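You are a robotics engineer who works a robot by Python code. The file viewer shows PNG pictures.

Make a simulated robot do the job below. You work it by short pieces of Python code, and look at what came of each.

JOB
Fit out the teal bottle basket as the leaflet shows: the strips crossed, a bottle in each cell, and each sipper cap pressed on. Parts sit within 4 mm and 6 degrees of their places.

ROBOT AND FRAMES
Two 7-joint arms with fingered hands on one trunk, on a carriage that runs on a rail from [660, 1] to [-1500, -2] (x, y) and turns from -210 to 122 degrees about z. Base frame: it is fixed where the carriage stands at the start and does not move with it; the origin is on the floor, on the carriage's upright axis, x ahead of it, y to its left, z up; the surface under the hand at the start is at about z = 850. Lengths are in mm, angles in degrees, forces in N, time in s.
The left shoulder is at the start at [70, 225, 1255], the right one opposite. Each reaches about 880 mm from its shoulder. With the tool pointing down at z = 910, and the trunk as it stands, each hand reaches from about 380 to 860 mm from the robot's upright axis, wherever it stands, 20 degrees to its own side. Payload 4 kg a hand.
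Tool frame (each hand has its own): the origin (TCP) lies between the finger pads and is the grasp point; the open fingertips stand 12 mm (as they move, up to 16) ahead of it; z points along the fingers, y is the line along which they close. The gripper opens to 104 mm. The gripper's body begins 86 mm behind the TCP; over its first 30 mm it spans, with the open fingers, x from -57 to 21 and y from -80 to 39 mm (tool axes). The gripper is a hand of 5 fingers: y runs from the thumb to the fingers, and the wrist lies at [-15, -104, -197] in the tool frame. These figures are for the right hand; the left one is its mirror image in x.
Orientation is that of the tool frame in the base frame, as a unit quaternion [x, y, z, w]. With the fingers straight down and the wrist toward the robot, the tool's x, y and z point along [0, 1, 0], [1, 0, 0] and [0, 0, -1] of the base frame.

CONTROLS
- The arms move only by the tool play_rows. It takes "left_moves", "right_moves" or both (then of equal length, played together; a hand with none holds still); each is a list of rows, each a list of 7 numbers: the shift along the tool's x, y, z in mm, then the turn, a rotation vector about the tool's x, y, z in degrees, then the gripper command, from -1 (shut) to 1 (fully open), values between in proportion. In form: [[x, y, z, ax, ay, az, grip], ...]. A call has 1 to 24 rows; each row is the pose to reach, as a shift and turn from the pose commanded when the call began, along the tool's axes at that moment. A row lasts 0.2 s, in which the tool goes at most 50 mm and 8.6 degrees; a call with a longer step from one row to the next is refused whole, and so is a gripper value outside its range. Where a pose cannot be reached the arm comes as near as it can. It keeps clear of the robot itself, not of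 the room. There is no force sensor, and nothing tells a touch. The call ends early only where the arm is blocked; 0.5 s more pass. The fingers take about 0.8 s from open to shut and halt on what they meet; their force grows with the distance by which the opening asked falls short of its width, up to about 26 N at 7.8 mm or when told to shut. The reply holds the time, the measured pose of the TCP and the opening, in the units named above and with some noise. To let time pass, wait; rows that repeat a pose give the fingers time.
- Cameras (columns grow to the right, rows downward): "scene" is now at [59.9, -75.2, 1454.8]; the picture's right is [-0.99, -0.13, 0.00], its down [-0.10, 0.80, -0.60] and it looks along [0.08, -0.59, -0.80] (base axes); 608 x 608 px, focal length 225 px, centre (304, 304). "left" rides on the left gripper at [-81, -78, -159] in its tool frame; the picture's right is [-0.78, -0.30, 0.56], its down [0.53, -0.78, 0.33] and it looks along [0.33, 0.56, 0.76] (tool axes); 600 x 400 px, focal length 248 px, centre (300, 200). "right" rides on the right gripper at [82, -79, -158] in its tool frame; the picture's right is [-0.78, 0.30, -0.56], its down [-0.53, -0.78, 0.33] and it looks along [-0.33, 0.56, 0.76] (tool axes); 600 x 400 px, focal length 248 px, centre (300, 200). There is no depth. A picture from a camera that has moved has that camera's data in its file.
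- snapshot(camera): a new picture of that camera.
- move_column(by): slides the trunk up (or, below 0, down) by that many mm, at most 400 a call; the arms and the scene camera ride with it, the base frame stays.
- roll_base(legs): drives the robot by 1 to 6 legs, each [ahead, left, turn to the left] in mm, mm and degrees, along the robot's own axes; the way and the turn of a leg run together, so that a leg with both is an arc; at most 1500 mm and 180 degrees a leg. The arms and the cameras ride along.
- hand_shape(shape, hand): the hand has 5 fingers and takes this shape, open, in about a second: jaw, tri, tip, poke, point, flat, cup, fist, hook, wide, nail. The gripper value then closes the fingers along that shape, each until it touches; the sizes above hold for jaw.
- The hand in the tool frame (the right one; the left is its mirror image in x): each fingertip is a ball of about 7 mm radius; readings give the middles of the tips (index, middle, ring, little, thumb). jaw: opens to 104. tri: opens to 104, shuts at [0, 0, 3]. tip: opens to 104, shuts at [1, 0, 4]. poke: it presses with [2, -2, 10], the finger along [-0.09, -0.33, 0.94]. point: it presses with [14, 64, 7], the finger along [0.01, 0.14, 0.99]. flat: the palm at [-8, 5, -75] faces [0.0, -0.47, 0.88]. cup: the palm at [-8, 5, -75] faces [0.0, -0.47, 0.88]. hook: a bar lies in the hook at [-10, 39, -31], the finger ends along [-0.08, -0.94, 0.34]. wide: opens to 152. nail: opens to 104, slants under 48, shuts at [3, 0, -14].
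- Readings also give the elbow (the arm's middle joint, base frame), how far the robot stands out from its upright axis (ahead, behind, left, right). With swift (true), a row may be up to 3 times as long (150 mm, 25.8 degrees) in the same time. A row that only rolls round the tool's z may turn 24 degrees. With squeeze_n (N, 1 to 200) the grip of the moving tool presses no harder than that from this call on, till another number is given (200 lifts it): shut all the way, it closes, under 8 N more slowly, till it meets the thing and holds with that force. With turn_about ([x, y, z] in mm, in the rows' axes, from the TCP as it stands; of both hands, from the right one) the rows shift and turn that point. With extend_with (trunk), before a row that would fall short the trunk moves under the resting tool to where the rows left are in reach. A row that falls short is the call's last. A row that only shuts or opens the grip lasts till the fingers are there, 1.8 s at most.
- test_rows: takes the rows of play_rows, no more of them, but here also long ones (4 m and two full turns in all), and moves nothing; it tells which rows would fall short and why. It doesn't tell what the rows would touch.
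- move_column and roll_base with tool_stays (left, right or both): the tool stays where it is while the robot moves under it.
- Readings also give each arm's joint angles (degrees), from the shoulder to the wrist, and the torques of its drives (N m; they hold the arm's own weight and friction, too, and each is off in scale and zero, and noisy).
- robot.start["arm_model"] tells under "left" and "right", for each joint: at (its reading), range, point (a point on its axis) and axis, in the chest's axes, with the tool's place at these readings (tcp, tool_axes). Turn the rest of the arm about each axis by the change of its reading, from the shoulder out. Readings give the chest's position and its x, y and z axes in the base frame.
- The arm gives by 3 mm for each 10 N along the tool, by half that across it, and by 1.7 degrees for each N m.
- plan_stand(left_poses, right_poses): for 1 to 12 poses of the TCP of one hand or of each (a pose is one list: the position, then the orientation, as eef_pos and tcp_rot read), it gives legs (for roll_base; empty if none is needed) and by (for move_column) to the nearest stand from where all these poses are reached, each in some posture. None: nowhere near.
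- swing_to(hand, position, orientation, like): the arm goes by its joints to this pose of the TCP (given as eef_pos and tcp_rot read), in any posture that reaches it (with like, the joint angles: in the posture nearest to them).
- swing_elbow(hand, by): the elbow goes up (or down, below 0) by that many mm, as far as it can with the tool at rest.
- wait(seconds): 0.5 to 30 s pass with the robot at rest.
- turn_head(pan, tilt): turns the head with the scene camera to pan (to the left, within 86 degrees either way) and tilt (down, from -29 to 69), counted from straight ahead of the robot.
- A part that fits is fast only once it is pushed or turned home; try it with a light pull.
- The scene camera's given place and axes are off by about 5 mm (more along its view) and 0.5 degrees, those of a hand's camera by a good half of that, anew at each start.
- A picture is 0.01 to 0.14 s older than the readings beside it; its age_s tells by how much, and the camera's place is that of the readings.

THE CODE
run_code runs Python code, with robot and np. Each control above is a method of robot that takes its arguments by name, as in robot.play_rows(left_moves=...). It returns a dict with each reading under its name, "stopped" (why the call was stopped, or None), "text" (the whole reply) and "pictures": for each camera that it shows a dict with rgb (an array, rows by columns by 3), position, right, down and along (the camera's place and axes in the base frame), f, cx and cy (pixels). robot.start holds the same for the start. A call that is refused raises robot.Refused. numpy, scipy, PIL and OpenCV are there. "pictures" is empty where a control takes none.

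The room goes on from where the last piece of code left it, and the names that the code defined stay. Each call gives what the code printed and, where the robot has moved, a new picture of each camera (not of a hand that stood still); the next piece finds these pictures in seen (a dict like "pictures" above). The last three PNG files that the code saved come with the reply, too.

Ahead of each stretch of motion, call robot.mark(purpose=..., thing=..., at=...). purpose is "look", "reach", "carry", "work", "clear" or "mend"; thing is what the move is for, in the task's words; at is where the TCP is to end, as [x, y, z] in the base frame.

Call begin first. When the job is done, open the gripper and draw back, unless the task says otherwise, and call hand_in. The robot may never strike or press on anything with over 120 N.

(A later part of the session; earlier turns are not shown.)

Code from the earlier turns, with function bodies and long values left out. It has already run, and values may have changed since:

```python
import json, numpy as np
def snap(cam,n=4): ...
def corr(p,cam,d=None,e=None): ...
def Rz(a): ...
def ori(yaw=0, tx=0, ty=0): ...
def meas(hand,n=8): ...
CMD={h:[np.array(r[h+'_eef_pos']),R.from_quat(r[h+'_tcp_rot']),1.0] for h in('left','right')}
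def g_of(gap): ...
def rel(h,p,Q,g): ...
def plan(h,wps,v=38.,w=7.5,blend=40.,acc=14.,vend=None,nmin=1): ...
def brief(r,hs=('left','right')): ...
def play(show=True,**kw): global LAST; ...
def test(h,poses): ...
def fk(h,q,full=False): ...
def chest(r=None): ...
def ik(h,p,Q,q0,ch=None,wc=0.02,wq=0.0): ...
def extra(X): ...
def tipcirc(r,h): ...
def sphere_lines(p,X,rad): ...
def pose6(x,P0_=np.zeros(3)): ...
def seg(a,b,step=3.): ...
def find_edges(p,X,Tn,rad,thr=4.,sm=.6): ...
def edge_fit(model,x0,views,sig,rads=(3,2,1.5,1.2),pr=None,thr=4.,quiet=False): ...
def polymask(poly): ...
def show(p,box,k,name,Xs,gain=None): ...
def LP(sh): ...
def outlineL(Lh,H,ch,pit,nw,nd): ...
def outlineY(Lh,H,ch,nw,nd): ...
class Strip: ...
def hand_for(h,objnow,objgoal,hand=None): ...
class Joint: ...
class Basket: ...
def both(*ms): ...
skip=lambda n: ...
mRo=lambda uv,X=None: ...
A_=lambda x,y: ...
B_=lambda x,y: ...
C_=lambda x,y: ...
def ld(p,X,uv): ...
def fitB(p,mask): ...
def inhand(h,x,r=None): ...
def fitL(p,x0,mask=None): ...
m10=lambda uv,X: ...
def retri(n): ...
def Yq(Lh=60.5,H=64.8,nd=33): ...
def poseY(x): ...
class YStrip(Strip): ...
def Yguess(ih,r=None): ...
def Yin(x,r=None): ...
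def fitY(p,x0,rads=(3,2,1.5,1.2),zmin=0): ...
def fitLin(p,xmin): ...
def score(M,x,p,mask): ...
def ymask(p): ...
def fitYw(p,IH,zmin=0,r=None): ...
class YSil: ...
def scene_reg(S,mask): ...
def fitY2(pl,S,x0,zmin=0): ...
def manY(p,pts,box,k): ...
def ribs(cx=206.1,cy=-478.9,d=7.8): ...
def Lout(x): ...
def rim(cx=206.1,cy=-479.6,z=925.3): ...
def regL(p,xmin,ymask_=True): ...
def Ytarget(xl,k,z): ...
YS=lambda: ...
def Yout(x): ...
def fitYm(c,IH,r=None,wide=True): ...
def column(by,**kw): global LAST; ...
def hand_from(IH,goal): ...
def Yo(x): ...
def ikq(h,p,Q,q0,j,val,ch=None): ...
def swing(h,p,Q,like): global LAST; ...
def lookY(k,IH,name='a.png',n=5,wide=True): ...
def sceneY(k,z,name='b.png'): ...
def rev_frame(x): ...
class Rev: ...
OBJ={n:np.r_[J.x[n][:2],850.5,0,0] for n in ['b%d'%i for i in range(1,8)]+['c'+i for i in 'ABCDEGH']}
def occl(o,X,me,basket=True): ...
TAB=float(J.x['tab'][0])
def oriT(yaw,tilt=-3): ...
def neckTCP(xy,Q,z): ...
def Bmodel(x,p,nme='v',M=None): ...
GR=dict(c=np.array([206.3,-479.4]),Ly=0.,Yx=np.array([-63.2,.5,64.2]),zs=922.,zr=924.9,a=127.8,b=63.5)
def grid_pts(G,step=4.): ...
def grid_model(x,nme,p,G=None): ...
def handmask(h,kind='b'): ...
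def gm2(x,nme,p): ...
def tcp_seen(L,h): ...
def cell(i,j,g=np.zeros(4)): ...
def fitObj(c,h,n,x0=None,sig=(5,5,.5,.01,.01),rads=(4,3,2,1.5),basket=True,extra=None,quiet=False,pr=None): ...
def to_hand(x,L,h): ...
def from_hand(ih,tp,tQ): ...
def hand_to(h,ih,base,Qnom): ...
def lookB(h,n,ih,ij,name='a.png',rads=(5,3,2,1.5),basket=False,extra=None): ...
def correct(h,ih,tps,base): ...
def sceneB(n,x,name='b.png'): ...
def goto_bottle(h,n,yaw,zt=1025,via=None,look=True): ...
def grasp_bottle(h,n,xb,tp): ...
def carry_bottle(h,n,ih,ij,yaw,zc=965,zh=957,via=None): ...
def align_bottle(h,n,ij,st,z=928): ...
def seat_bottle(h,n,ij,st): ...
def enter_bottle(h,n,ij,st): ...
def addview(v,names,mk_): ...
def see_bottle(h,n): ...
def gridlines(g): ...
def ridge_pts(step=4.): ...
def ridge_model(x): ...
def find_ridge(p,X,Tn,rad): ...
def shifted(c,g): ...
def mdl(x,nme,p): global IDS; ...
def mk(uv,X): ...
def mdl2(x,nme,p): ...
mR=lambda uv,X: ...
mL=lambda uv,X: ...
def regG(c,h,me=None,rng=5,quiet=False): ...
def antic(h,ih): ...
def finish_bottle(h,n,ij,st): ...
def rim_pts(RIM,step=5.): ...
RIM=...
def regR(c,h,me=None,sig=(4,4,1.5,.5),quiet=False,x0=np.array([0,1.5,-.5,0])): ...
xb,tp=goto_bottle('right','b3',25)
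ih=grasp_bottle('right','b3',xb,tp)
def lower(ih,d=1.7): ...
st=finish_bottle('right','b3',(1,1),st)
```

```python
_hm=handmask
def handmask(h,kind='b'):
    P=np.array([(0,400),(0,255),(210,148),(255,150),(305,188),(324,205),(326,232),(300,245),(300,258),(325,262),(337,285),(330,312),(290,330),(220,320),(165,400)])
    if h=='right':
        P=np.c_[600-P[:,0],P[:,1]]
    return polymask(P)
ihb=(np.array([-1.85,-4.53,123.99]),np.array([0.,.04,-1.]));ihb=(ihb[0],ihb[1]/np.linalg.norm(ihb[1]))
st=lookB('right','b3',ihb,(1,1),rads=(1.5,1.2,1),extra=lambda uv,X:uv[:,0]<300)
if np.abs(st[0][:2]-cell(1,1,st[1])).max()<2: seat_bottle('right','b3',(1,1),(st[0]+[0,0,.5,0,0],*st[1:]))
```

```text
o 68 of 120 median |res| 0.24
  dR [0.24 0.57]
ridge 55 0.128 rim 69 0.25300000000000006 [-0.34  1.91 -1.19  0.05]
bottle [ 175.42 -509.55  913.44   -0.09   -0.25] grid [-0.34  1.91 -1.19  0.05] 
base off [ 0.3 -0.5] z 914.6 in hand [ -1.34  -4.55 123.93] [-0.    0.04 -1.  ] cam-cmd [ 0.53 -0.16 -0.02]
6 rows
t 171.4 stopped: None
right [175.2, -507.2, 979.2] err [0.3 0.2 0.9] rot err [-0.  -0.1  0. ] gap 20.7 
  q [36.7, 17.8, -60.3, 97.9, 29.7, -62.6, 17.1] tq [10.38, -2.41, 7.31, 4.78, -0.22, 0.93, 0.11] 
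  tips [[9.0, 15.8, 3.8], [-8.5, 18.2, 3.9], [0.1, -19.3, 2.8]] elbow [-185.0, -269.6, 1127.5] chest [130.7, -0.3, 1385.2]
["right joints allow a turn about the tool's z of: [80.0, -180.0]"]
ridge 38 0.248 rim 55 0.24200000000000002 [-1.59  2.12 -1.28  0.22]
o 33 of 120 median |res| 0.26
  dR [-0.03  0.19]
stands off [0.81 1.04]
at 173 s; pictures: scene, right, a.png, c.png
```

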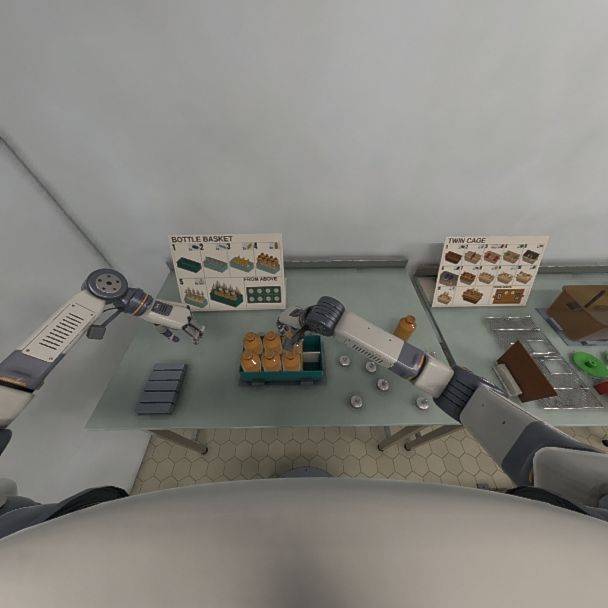

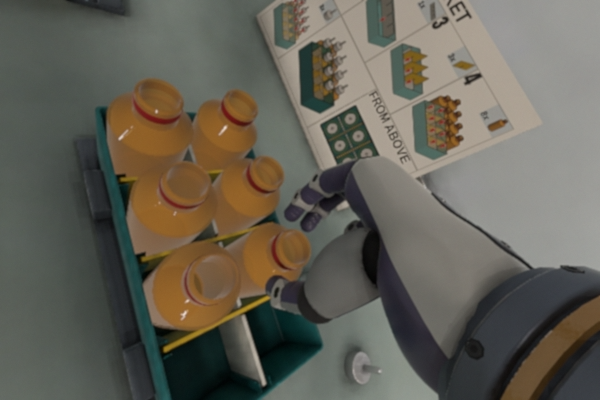

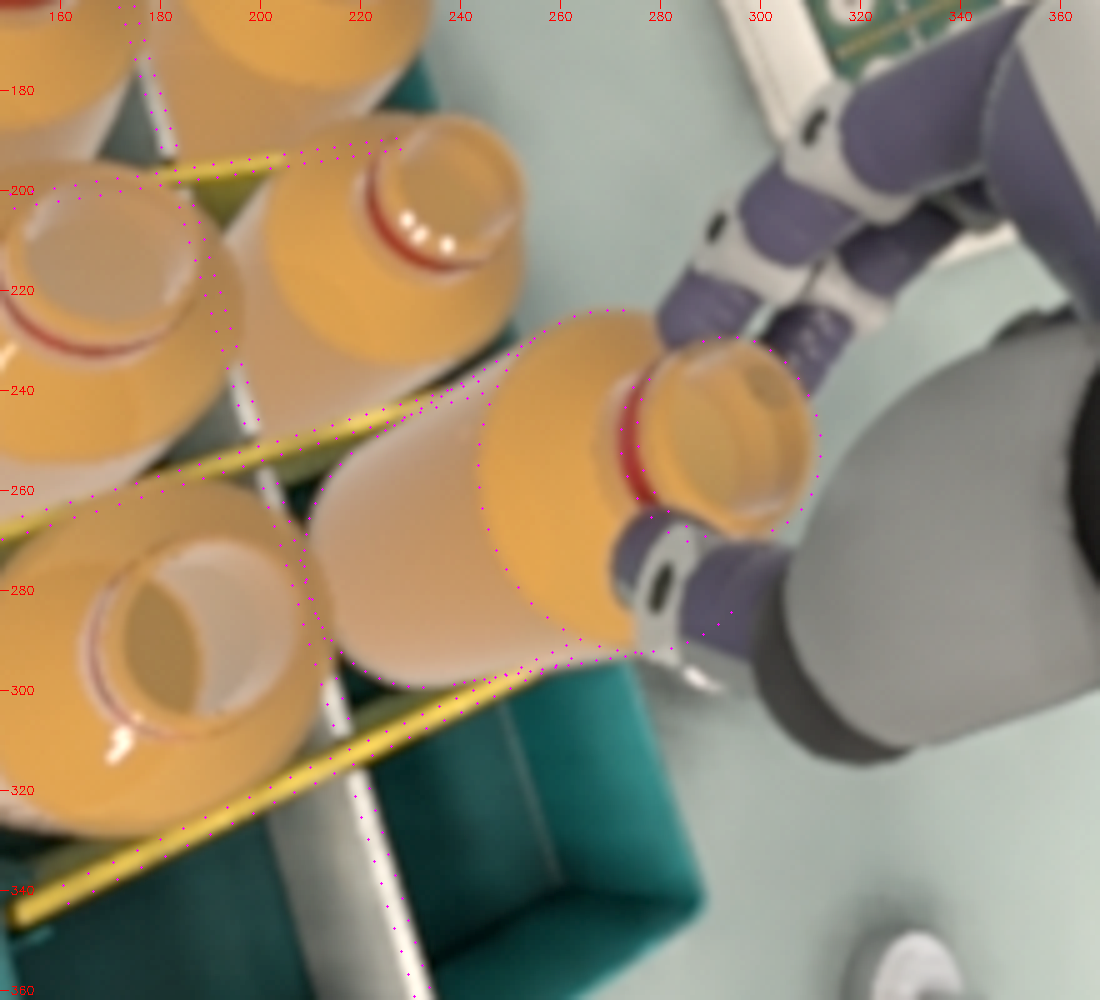

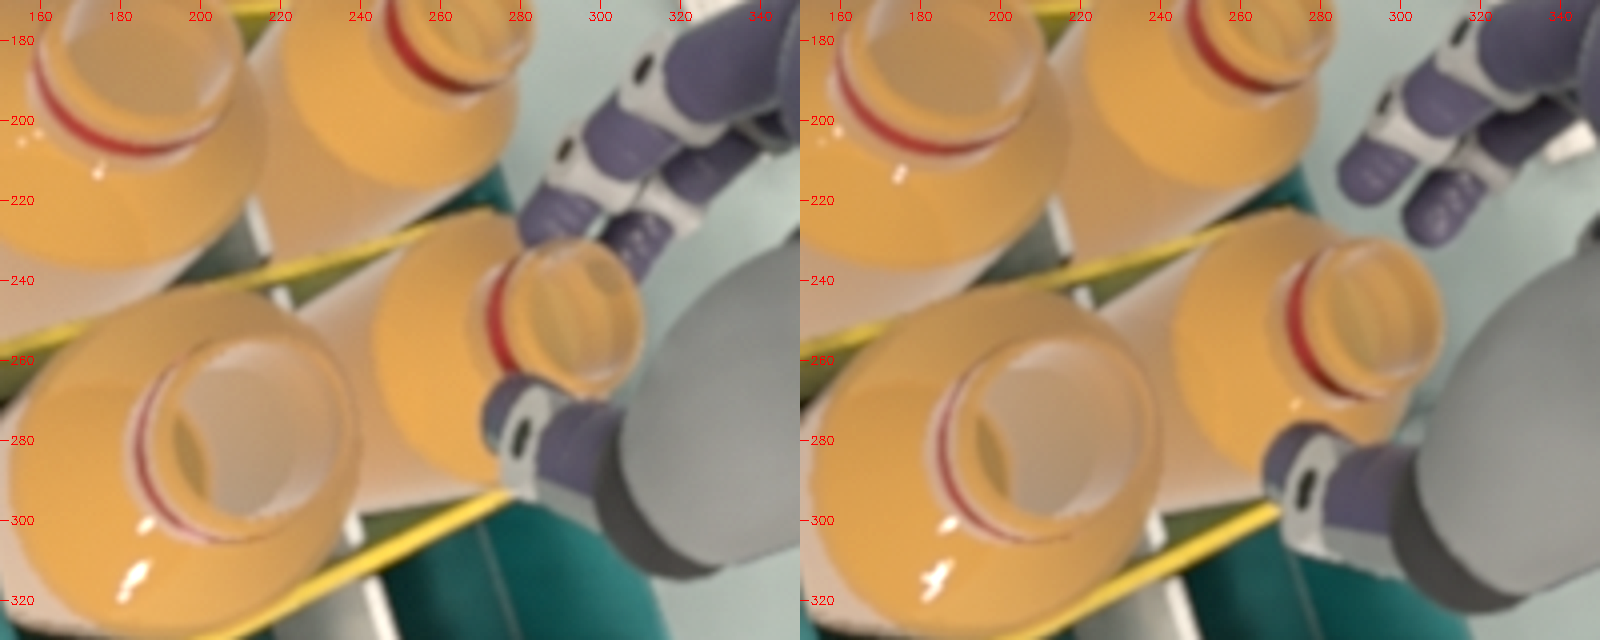

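```python
_lookB=lookB
def lookB(h,n,ih,ij,name='a.png',rads=(5,3,2,1.5),basket=False,extra=None):
    if h=='right':
        e0=extra;extra=lambda uv,X:~((uv[:,0]>303)&(uv[:,1]>238))&((e0(uv,X)|(ij[1]==1)) if e0 else True)
    return _lookB(h,n,ih,ij,name,rads,basket,extra)
xb,tp=goto_bottle('right','b5',20)
```

```text
15 rows
t 176.0 stopped: None
right [-222.4, -570.4, 995.7] err [ 1.  -1.5 -0.2] rot err [0.1 0.1 0.1] gap 42.3 
  q [27.4, 58.0, -38.5, 93.6, 59.8, -45.6, 2.5] tq [8.99, 9.77, 10.29, 3.61, -0.18, 1.05, 0.14] 
  tips [[8.7, 28.2, 4.1], [-8.8, 29.2, 4.2], [0.1, -30.6, 3.5]] elbow [-377.5, -165.3, 1220.6] chest [130.7, -0.1, 1385.0]
["right joints allow a turn about the tool's z of: [220.0, -160.0]"]
o 93 of 112 median |res| 0.27
  dR [-0.27  0.03]
[-0.47 -1.33 -0.   -0.    0.  ]
at 176 s; pictures: scene, right, a.png
```

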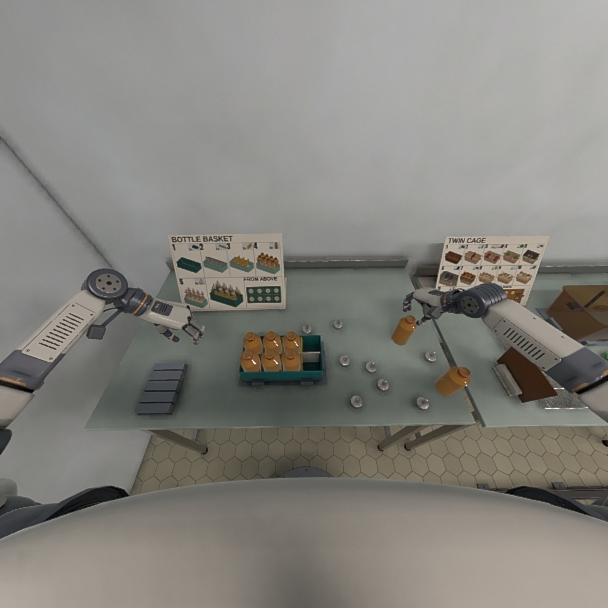

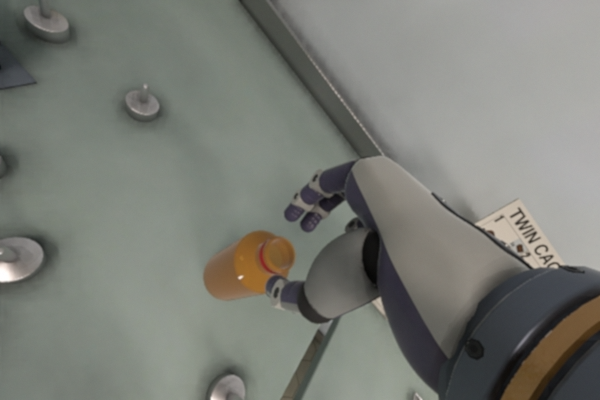

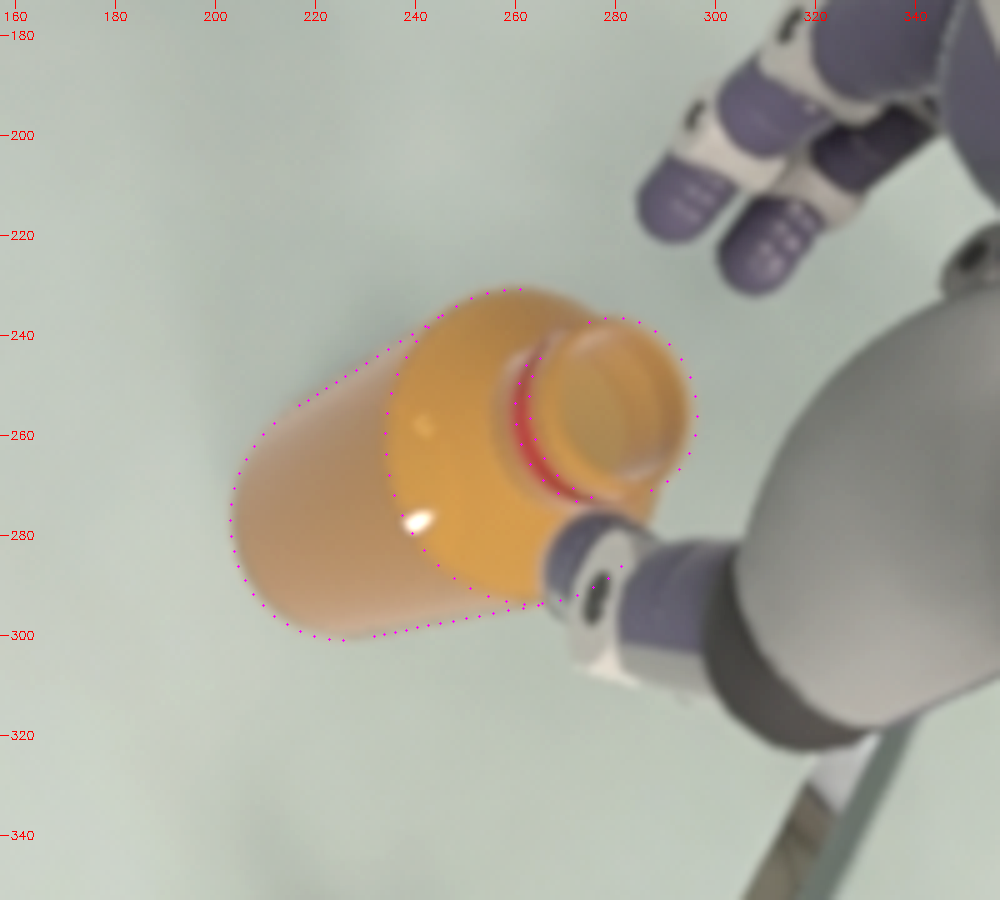

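```python
ih=lower(grasp_bottle('right','b5',xb,tp),1.5)
ih=(ih[0]+[1.,1.,0],ih[1]+[-.01,-.003,0])
st=carry_bottle('right','b5',ih,(0,1),45)
```

```text
1 rows
t 178.3 stopped: None
right [-225.2, -570.3, 971.4] err [-0.6 -0.6 -0.5] rot err [0.1 0.1 0.1] gap 20.2 
  q [26.3, 56.4, -39.2, 90.8, 59.2, -43.1, 0.9] tq [9.17, 10.43, 9.8, 3.71, -0.02, 1.06, 0.12] 
  tips [[8.2, 17.4, 3.7], [-8.7, 17.2, 4.9], [0.5, -21.8, 2.8]] elbow [-370.2, -165.6, 1211.8] chest [130.7, -0.2, 1385.0]
["right joints allow a turn about the tool's z of: [220.0, -150.0]"]
o 85 of 123 median |res| 0.25
  dR [-0.01  0.45]
[-223.27 -570.26  850.46   -1.38   -0.26] (array([ -0.57,  -5.49, 121.05]), array([ 0.  ,  0.03, -1.  ]))
15 rows
t 181.8 stopped: None
right [113.0, -512.6, 1079.8] err [-0.  -1.   0.2] rot err [-0.2 -0.   0.3] gap 19.5 
  q [45.2, 27.0, -55.0, 110.2, 42.7, -74.0, 17.5] tq [11.08, 0.76, 9.47, 4.21, -0.16, 1.13, 0.09] 
  tips [[9.4, 15.4, 4.5], [-8.6, 15.8, 3.7], [-0.3, -19.9, 2.7]] elbow [-236.3, -294.5, 1174.3] chest [131.6, 0.3, 1384.0]
["right joints allow a turn about the tool's z of: [70.0, -190.0]"]
o 86 of 121 median |res| 0.23
  dR [0.25 0.72]
ridge 49 0.24 rim 68 0.319 [ 0.35  1.57 -3.7   0.11]
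bottle [ 112.27 -510.51  956.53    1.03    0.25] grid [ 0.35  1.57 -3.7   0.11] 
base off [ 0.2 -0.9] z 960.2 in hand [  1.27  -5.38 122.51] [-0.02  0.04 -1.  ] cam-cmd [ 0.55 -0.22 -0.48]
at 182 s; pictures: scene, right, a.png
```

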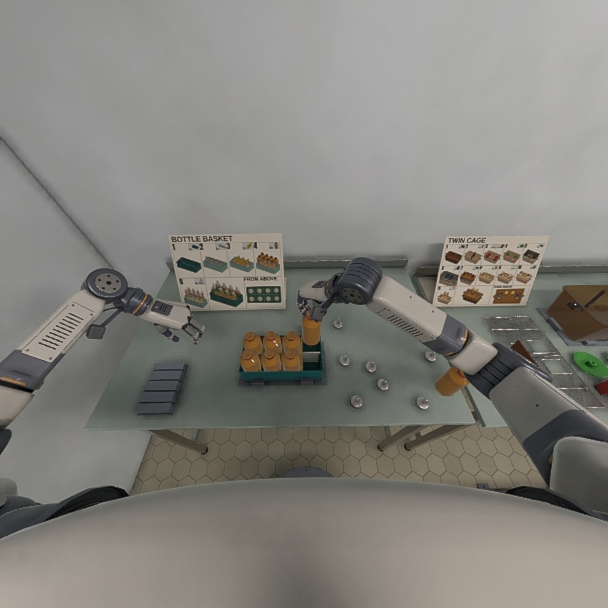

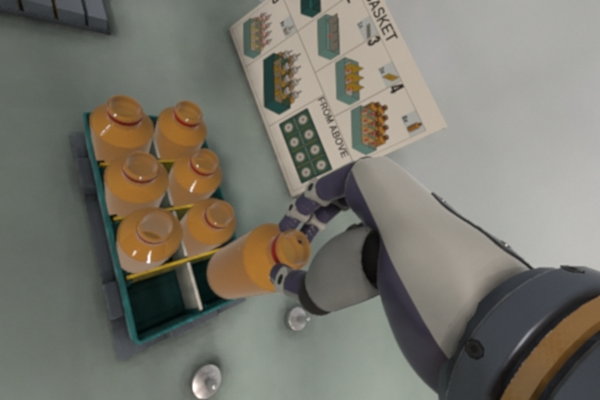

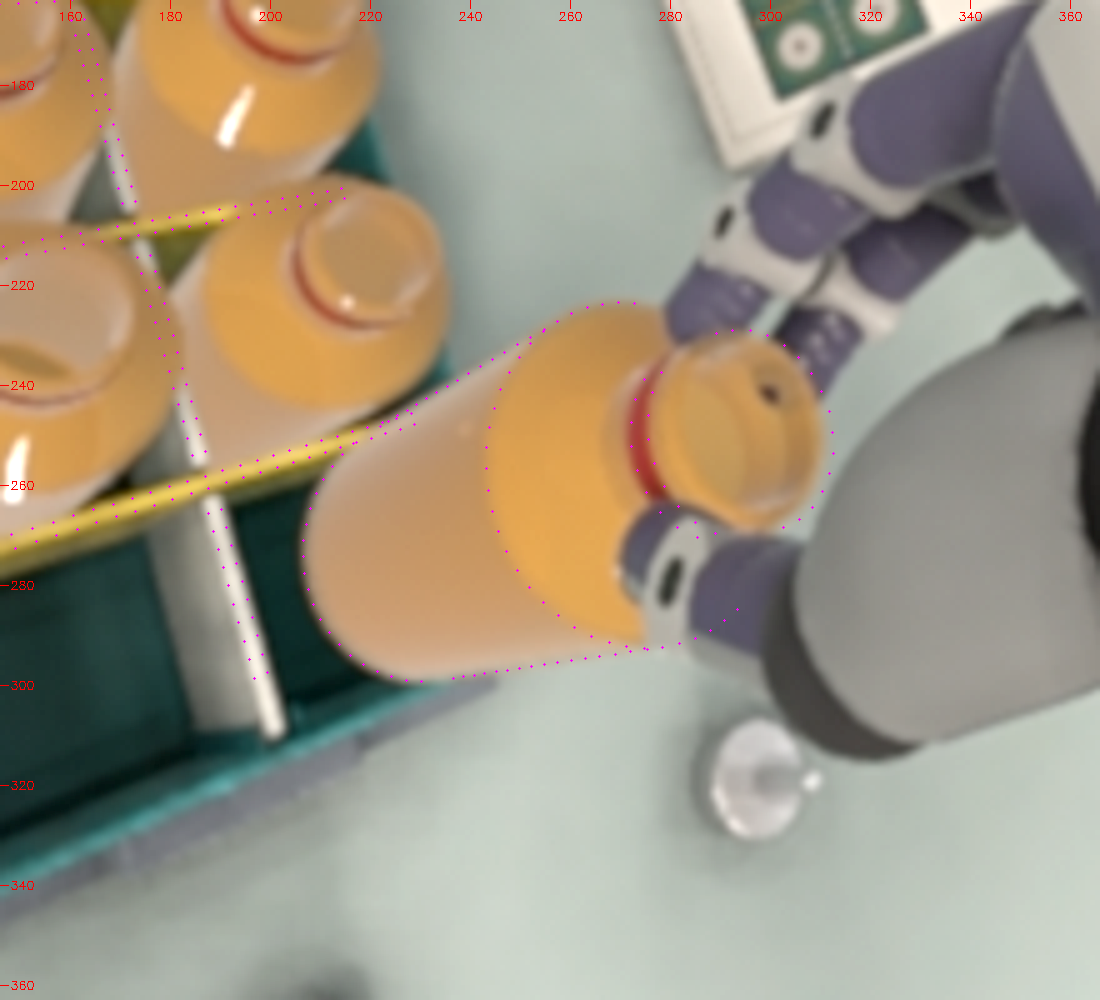

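```python
L=snap('right',6);c=corr(L,'right')
def rim_pts(RIM,step=5.,ends=(1,1)):
    z=924.9;X=[];T=[]
    S=[([-120,RIM[0],z],[120,RIM[0],z]),([-120,RIM[1],z],[120,RIM[1],z])]+([([RIM[2],-56,z],[RIM[2],56,z])] if ENDS[0] else [])+[([RIM[3],-56,z],[RIM[3],56,z])]
    for a,b in S:
        x,t=seg(a,b,step);X.append(x);T.append(t)
    return np.vstack(X)+np.r_[GR['c'],0],np.vstack(T)
ENDS=[0,1];g=regR(c,'right');ENDS=[1,1]
show(shifted(c,g),(70,90,290,360),5,'b.png',[rim_pts(RIM)[0],ridge_model(np.zeros(4))[0]],1.6);ENDS=[0,1]
print(st[0][:2]-cell(0,1,g))
```

```text
ridge 50 0.124 rim 53 0.319 [-0.1   1.77 -2.18  0.12]
[ 0.61 -1.14]
at 182 s; pictures: b.png
```

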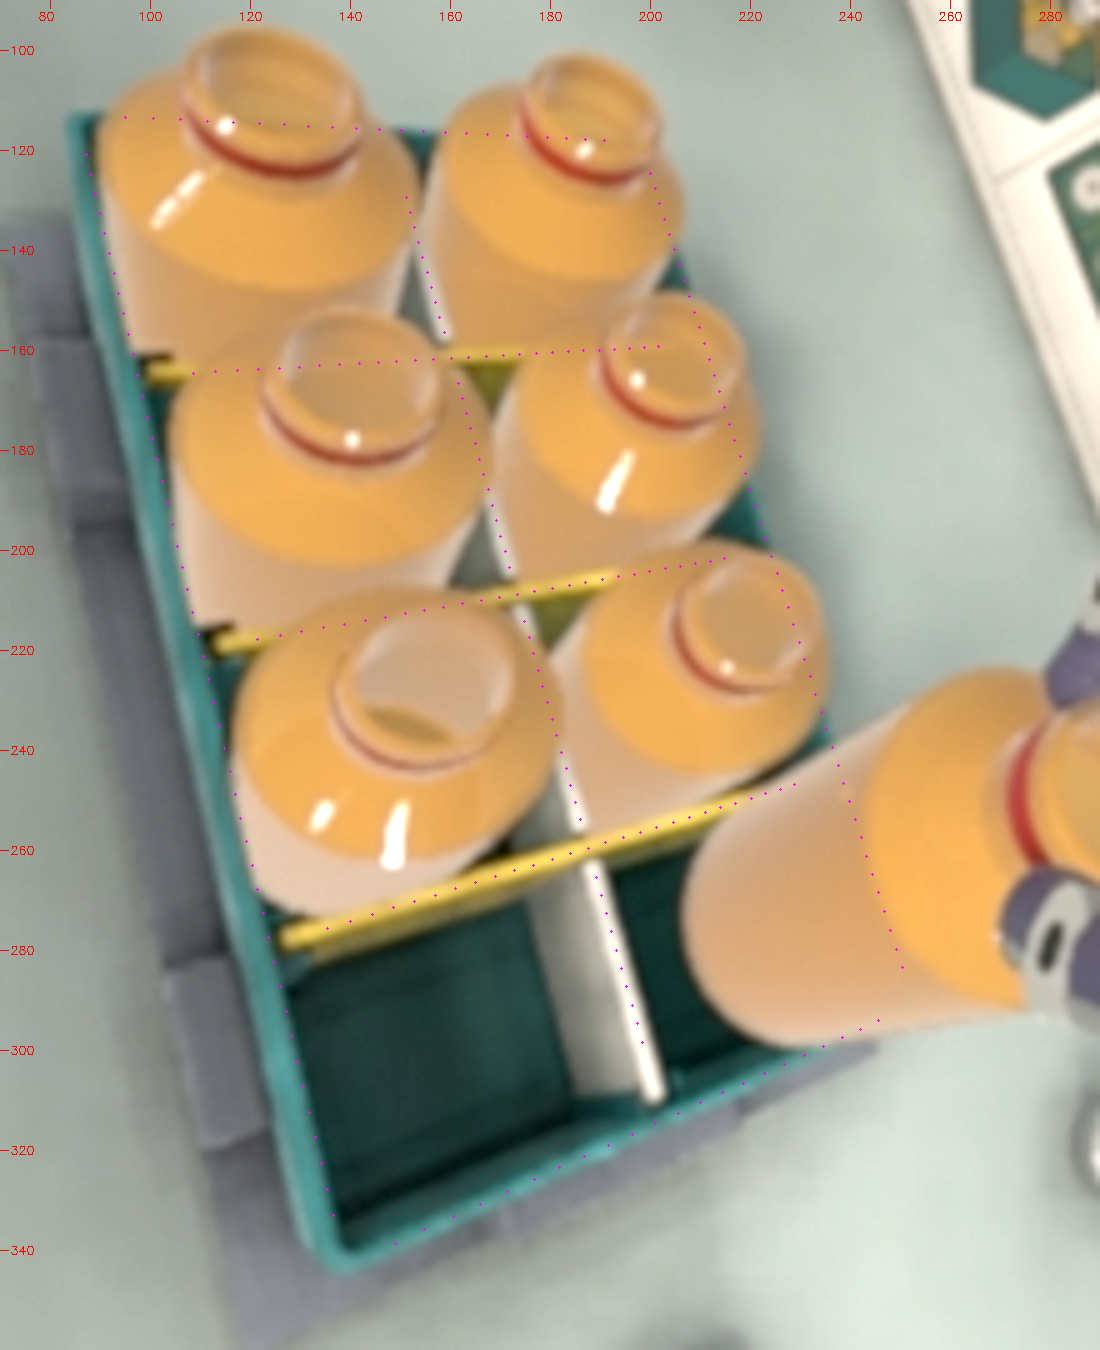

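```python
st=lookB('right','b5',lower(st[2],1.),(0,1),rads=(2,1.5,1.2))
st=finish_bottle('right','b5',(0,1),st)
```

```text
o 88 of 123 median |res| 0.2
  dR [0.38 0.78]
ridge 50 0.132 rim 52 0.2805 [-0.11  1.76 -2.15  0.11]
bottle [ 112.27 -510.92  955.55    1.14    0.24] grid [-0.11  1.76 -2.15  0.11] 
base off [ 0.6 -1.5] z 957.7 in hand [  0.99  -5.12 123.5 ] [-0.02  0.05 -1.  ] cam-cmd [ 0.55 -0.22 -0.48]
3 rows
t 182.9 stopped: None
right [111.6, -507.9, 1050.6] err [-0.3 -0.3  0.7] rot err [-0.1 -0.3  0. ] gap 19.5 
  q [41.4, 28.2, -56.1, 110.0, 39.3, -69.4, 16.9] tq [10.46, 0.25, 8.75, 4.47, -0.3, 1.15, 0.12] 
  tips [[9.4, 15.4, 4.5], [-8.6, 16.1, 5.4], [-0.3, -19.9, 2.7]] elbow [-242.2, -278.8, 1160.9] chest [132.0, 0.3, 1384.0]
["right joints allow a turn about the tool's z of: [80.0, -190.0]"]
o 88 of 123 median |res| 0.26
  dR [0.31 0.56]
ridge 44 0.144 rim 51 0.17600000000000002 [-0.01  2.35 -1.1   0.11]
bottle [ 111.84 -507.71  927.19    0.32   -0.19] grid [-0.01  2.35 -1.1   0.11] 
base off [0.1 1.1] z 928.3 in hand [  0.94  -5.45 123.51] [-0.02  0.05 -1.  ] cam-cmd [0.34 0.74 0.9 ]
3 rows
t 183.9 stopped: None
right [112.0, -508.8, 1036.1] err [-0.2 -0.8  0.5] rot err [-0.3  0.   0.2] gap 19.5 
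  q [40.3, 27.8, -57.0, 108.8, 37.4, -67.8, 16.5] tq [10.13, 0.91, 8.74, 4.67, -0.26, 1.12, 0.05] 
  tips [[9.4, 15.4, 4.5], [-8.6, 16.1, 5.4], [-0.3, -19.9, 2.7]] elbow [-241.8, -271.4, 1154.6] chest [131.9, 0.4, 1384.0]
["right joints allow a turn about the tool's z of: [90.0, -190.0]"]
o 86 of 123 median |res| 0.29
  dR [0.24 0.57]
ridge 46 0.24 rim 51 0.25300000000000006 [-0.85  1.65 -0.88  0.06]
bottle [ 110.87 -509.56  913.14    0.      0.61] grid [-0.85  1.65 -0.88  0.06] 
base off [-0.  -0.2] z 914.0 in hand [  0.98  -5.87 123.49] [-0.02  0.05 -1.  ] cam-cmd [0.58 0.02 1.12]
entered True 0.4731564460662412
6 rows
t 185.4 stopped: None
right [111.6, -508.3, 979.4] err [-0.6 -0.4  1.8] rot err [-0.3  0.   0.2] gap 19.5 
  q [35.8, 27.3, -59.0, 103.2, 33.7, -60.2, 14.5] tq [9.77, 0.57, 7.9, 5.1, -0.06, 0.75, 0.08] 
  tips [[9.4, 15.4, 4.5], [-8.4, 15.5, 4.2], [-0.3, -19.9, 2.7]] elbow [-237.2, -254.4, 1139.2] chest [131.9, 0.4, 1384.0]
["right joints allow a turn about the tool's z of: [100.0, -190.0]"]
ridge 37 0.332 rim 48 0.2585 [ 1.44  2.89 -2.21  0.09]
o 38 of 123 median |res| 0.24
  dR [0.63 0.73]
stands off [ 0.26 -0.77]
at 187 s; pictures: scene, right, b.png, a.png, c.png
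```

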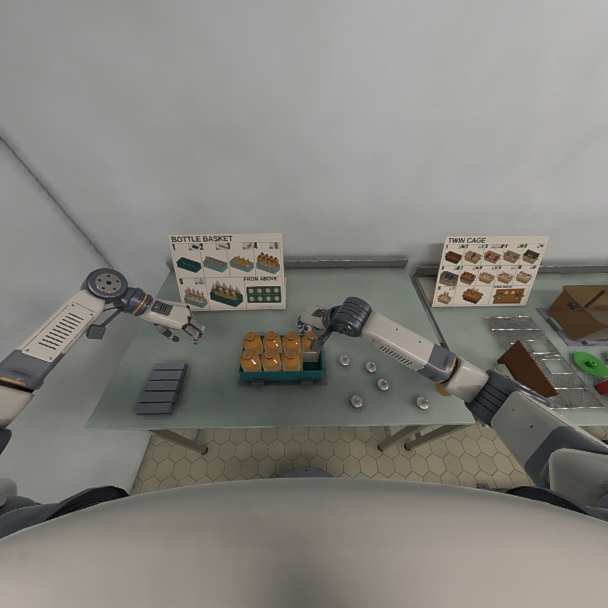

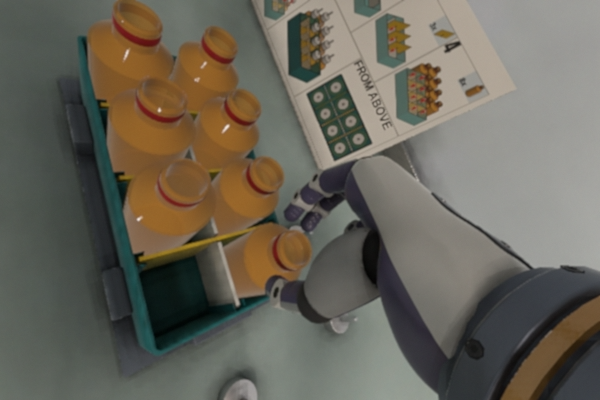

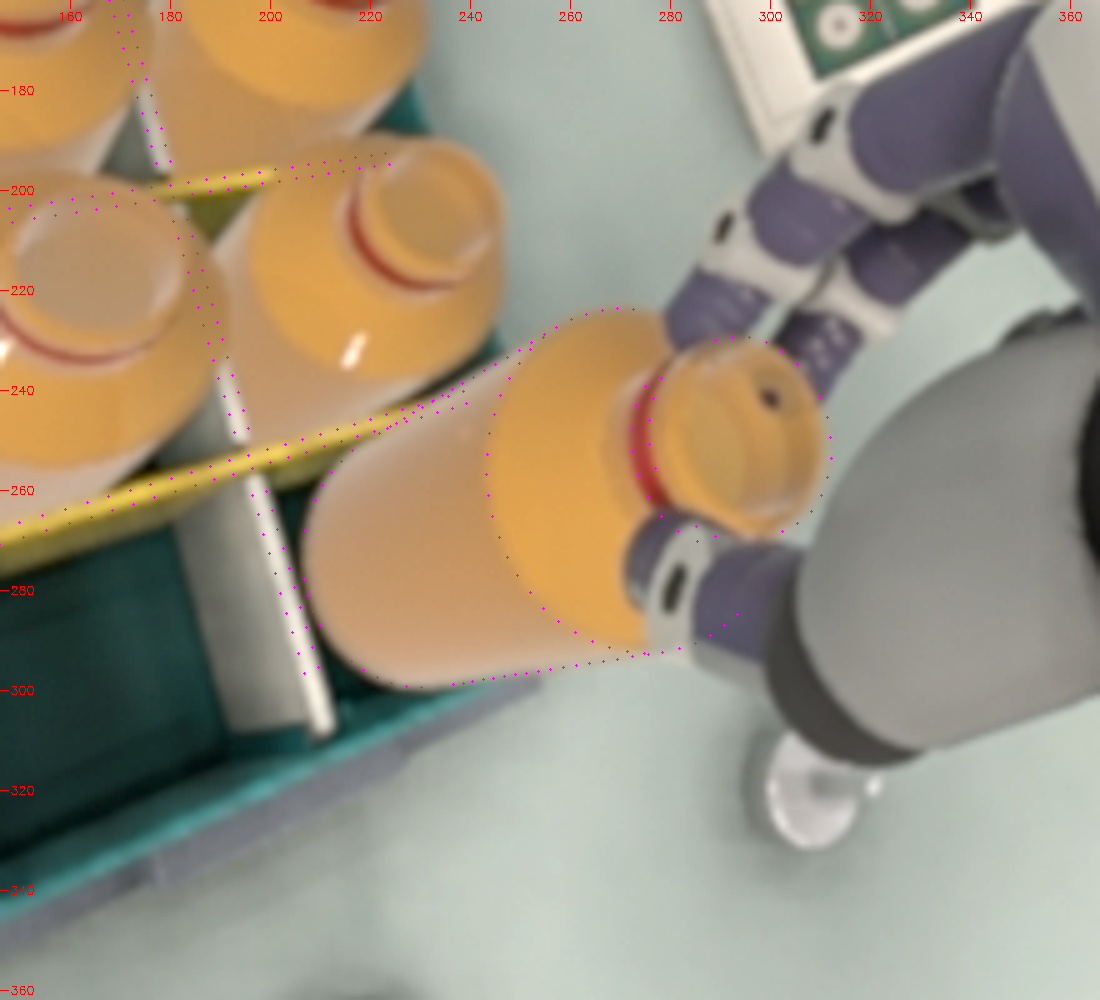

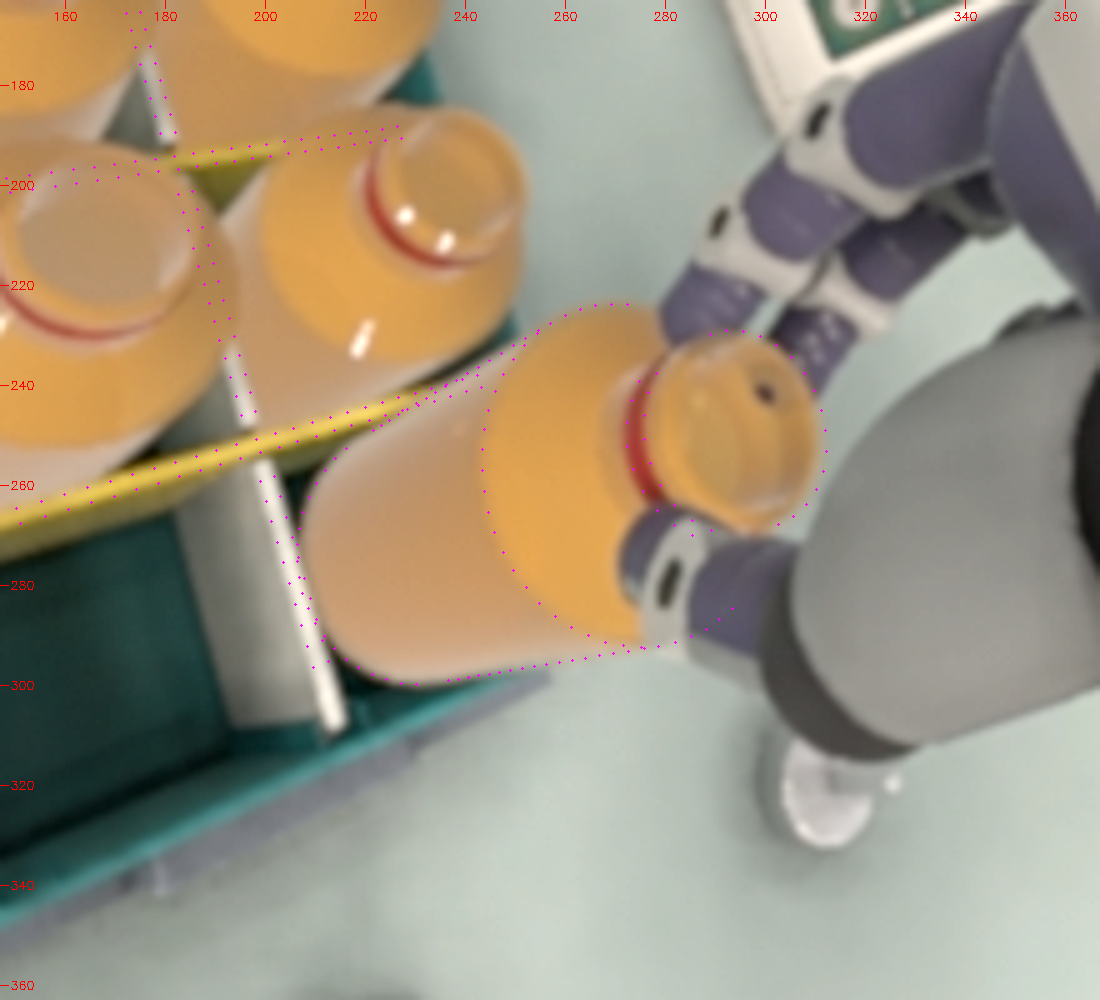

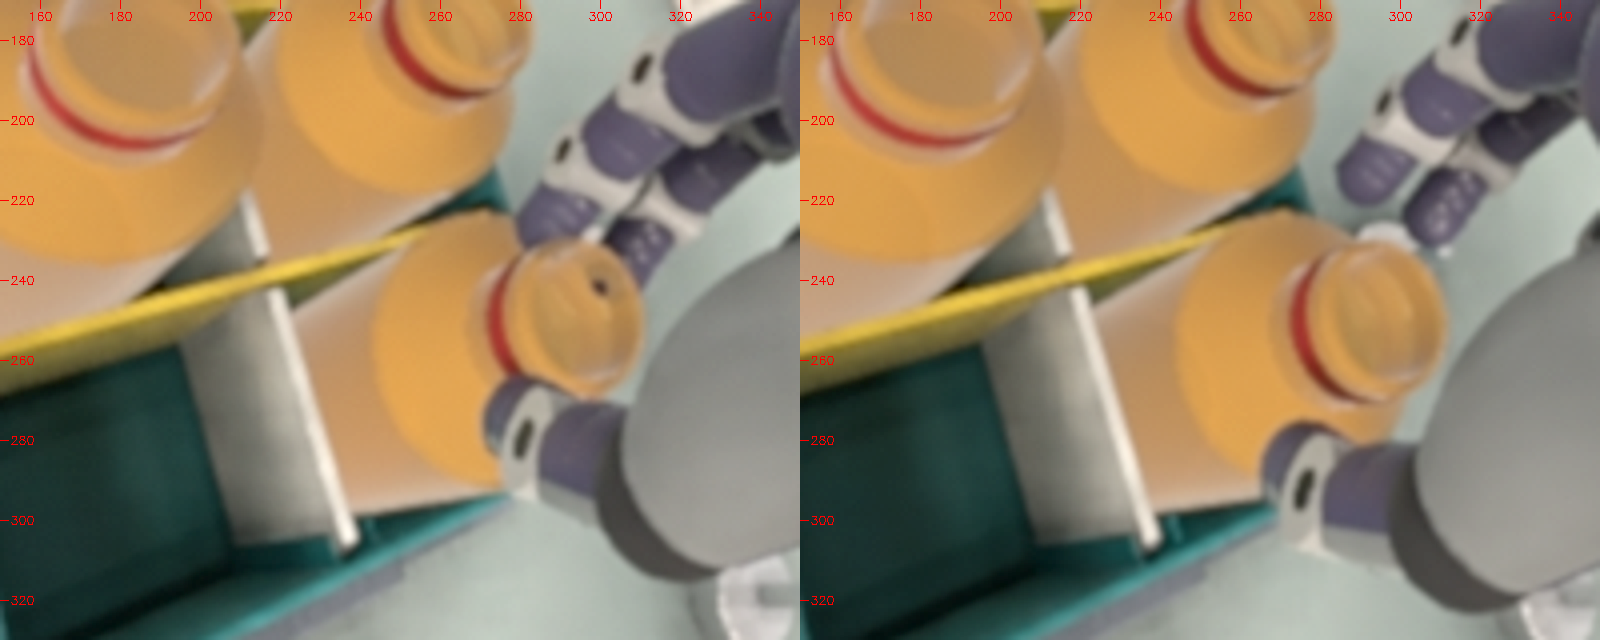

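```python
h='right';Q=oriT(5);gp=neckTCP(OBJ['b7'][:2],Q,TAB+118)
t=robot.test_rows(right_moves=[rel(h,CMD[h][0]+[0,0,45],CMD[h][1],0),rel(h,np.r_[gp[:2],1025],Q,0),rel(h,gp,Q,0),rel(h,gp+[0,0,115],Q,0)])['text'];print(t)
if 'every row is in reach' in t: xb,tp=goto_bottle('right','b7',5)
```

```text
every row is in reach
right fingertips at the last pose, as now bent (base frame): [[-305.0, -411.0, 1085.0], [-321.0, -412.0, 1085.0], [-342.0, -377.0, 1145.0], [-353.0, -375.0, 1151.0], [-318.0, -355.0, 1083.0]]
16 rows
t 190.5 stopped: None
right [-315.6, -383.5, 996.2] err [-0.  -0.1  0.3] rot err [-0.1  0.1  0. ] gap 42.6 
  q [8.5, 98.3, -55.7, 117.9, 7.5, -17.2, 83.0] tq [5.01, 14.59, 7.99, 1.76, -0.13, -0.05, 0.0] 
  tips [[8.8, 28.0, 4.0], [-7.6, 28.3, 3.7], [-0.3, -28.8, 2.7]] elbow [-436.5, -72.1, 1417.4] chest [131.9, 0.6, 1384.5]
["right joints allow a turn about the tool's z of: [140.0, -300.0]"]
o 92 of 112 median |res| 0.24
  dR [-0.35  0.16]
[ 0.31 -0.79 -0.   -0.   -0.  ]
at 190 s; pictures: scene, right, a.png
```

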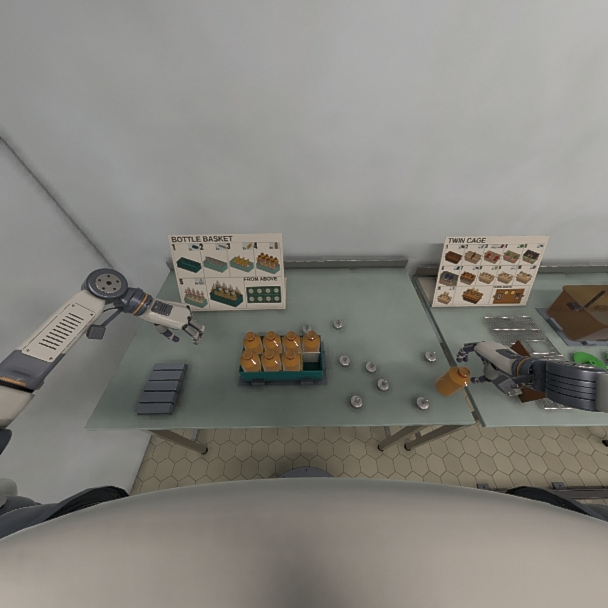

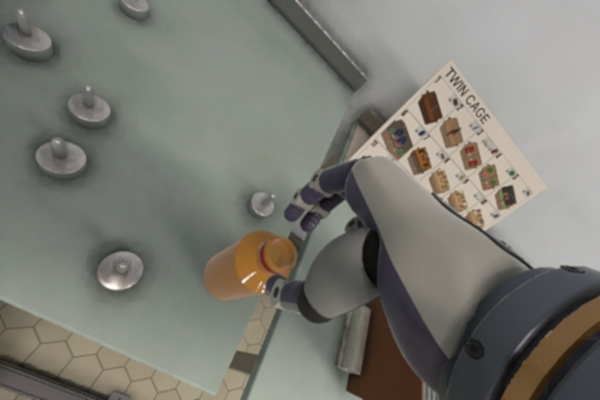

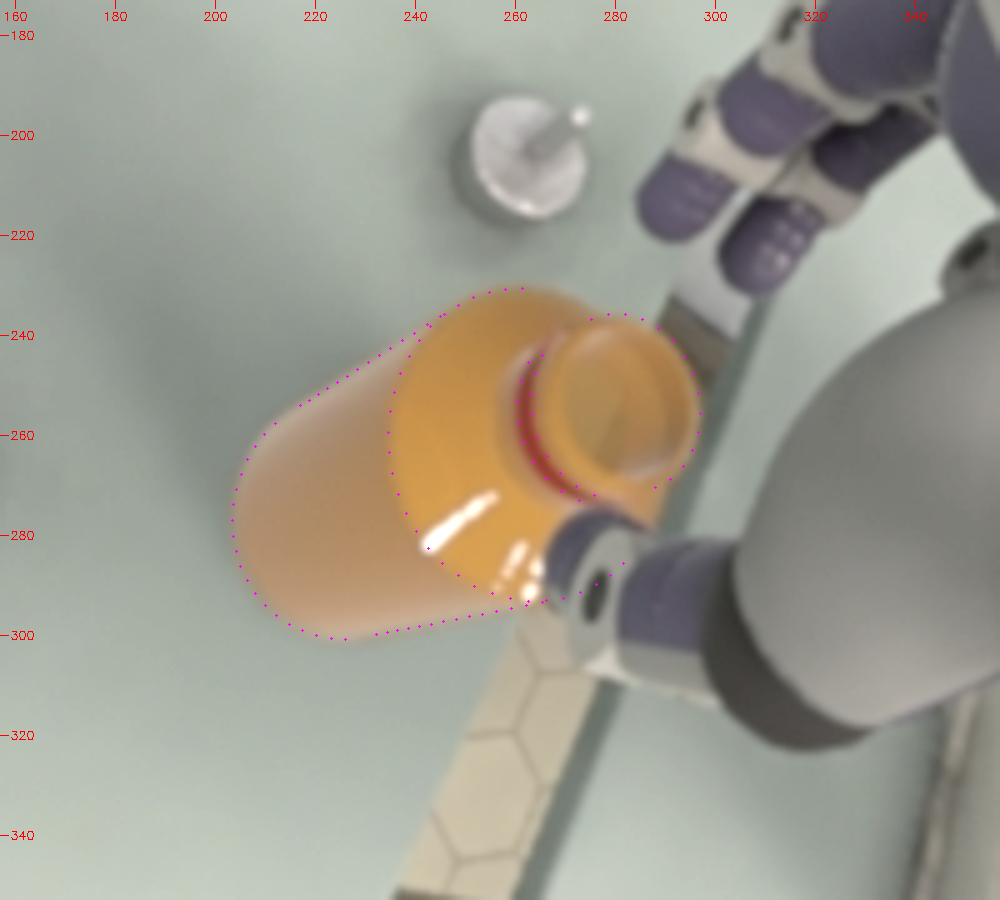

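```python
Q=CMD[h][1];sv=list(CMD[h]);gp=neckTCP(xb[:2],Q,TAB+118)
QH=oriT(45);pH=np.array([112,-445,1080.])
ps=plan(h,[([gp[0],gp[1],1088],None,None,30),([pH[0],pH[1],1088],QH,None,40),(pH,QH,None,14)],blend=22)
print(len(ps))
r=robot.test_rows(right_moves=[rel(h,gp,Q,0)]+[rel(h,*x) for x in ps[:22]]+[rel(h,pH-[0,0,100],QH,0)]);print(r['text']);print([k for k in r])
print([(j['range']) for j in robot.start['arm_model']['right']['joints']] if 'joints' in robot.start['arm_model']['right'] else robot.start['arm_model']['right'])
```

```text
16
every row is in reach
right fingertips at the last pose, as now bent (base frame): [[138.0, -459.0, 978.0], [126.0, -471.0, 978.0], [87.0, -456.0, 1035.0], [78.0, -464.0, 1042.0], [91.0, -425.0, 976.0]]
['stopped', 'text', 'every row is in reach', 'right fingertips at the last pose, as now bent (base frame)', 'pictures']
{'at': [-13.32, 58.41, 54.29, 130.46, 74.62, -102.19, 13.56], 'range': [[-66.0, 170.0], [-23.0, 147.0], [-147.0, 147.0], [2.0, 144.0], [-164.0, 164.0], [-115.0, 115.0], [-172.0, 172.0]], 'point': [[70.0, -155.0, 0.0], [70.0, -225.0, 0.0], [57.7, -311.9, -52.0], [43.5, -523.1, -162.6], [115.8, -518.2, -87.5], [253.2, -468.3, 73.7], [286.3, -468.3, 29.7]], 'axis': [[0.0, -1.0, 0.0], [-0.9731, 0.0, 0.2303], [-0.1206, -0.8518, -0.5098], [-0.6756, -0.3058, 0.6709], [0.6317, 0.2291, 0.7406], [0.1874, -0.9721, 0.1409], [0.6018, 0.0002, -0.7986]], 'slides': [False, False, False, False, False, False, False], 'tcp': [357.7, -453.3, -123.6], 'tool_axes': [[-0.0001, 1.0, 0.0002], [1.0, 0.0001, 0.0], [0.0, 0.0002, -1.0]]}
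at 190 s; pictures: scene
```

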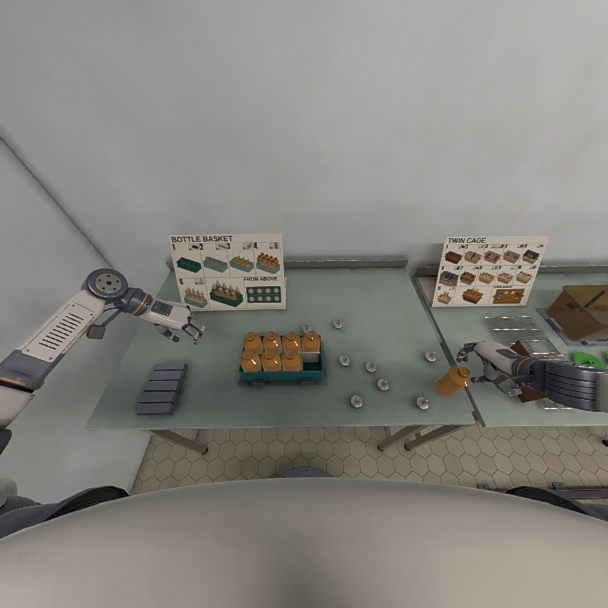

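```python
ih=lower(grasp_bottle('right','b7',xb,tp),2.)
ih=(ih[0]+[1.5,.5,0],ih[1]+[-.015,.003,0])
st=carry_bottle('right','b7',ih,(0,0),45)
```

```text
1 rows
t 192.7 stopped: None
right [-316.7, -384.8, 971.5] err [ 0.4 -0.2 -0.4] rot err [-0.1  0.1  0.2] gap 24.1 
  q [8.6, 94.6, -57.2, 114.8, 4.2, -17.3, 83.9] tq [4.45, 14.07, 8.05, 1.84, -0.36, 0.04, 0.1] 
  tips [[9.1, 17.7, 4.2], [-9.0, 17.3, 4.1], [0.4, -19.9, 2.9]] elbow [-436.4, -75.6, 1396.1] chest [131.9, 0.4, 1384.4]
["right joints allow a turn about the tool's z of: [140.0, -10.0]"]
o 85 of 123 median |res| 0.14
  dR [-0.22  0.31]
[-315.59 -384.75  850.45   -0.48   -0.36] (array([  0.42,  -6.41, 120.96]), array([-0.01,  0.05, -1.  ]))
17 rows
t 196.9 stopped: None
right [112.1, -446.4, 1080.7] err [-0.2  0.5  0.6] rot err [-0.  -0.  -0.2] gap 23.0 
  q [34.8, 27.2, -51.1, 123.7, 34.0, -80.8, 20.3] tq [9.07, 1.22, 7.52, 4.41, -0.3, 1.15, 0.1] 
  tips [[9.0, 17.3, 3.6], [-10.2, 17.7, 3.4], [1.4, -19.1, 2.7]] elbow [-238.3, -250.5, 1139.0] chest [131.6, 0.5, 1384.3]
["right joints allow a turn about the tool's z of: [60.0, -210.0]"]
o 82 of 123 median |res| 0.13
  dR [0.3  0.64]
ridge 16 0.132 rim 52 0.264 [ 1.3   3.08 -0.63  0.14]
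bottle [ 115.52 -447.01  956.95    0.44   -0.19] grid [ 1.3   3.08 -0.63  0.14] 
base off [ 2.6 -2.4] z 957.6 in hand [  2.52  -4.65 122.97] [-0.03  0.05 -1.  ] cam-cmd [ 2.64  1.34 -0.09]
at 197 s; pictures: scene, right, a.png
```

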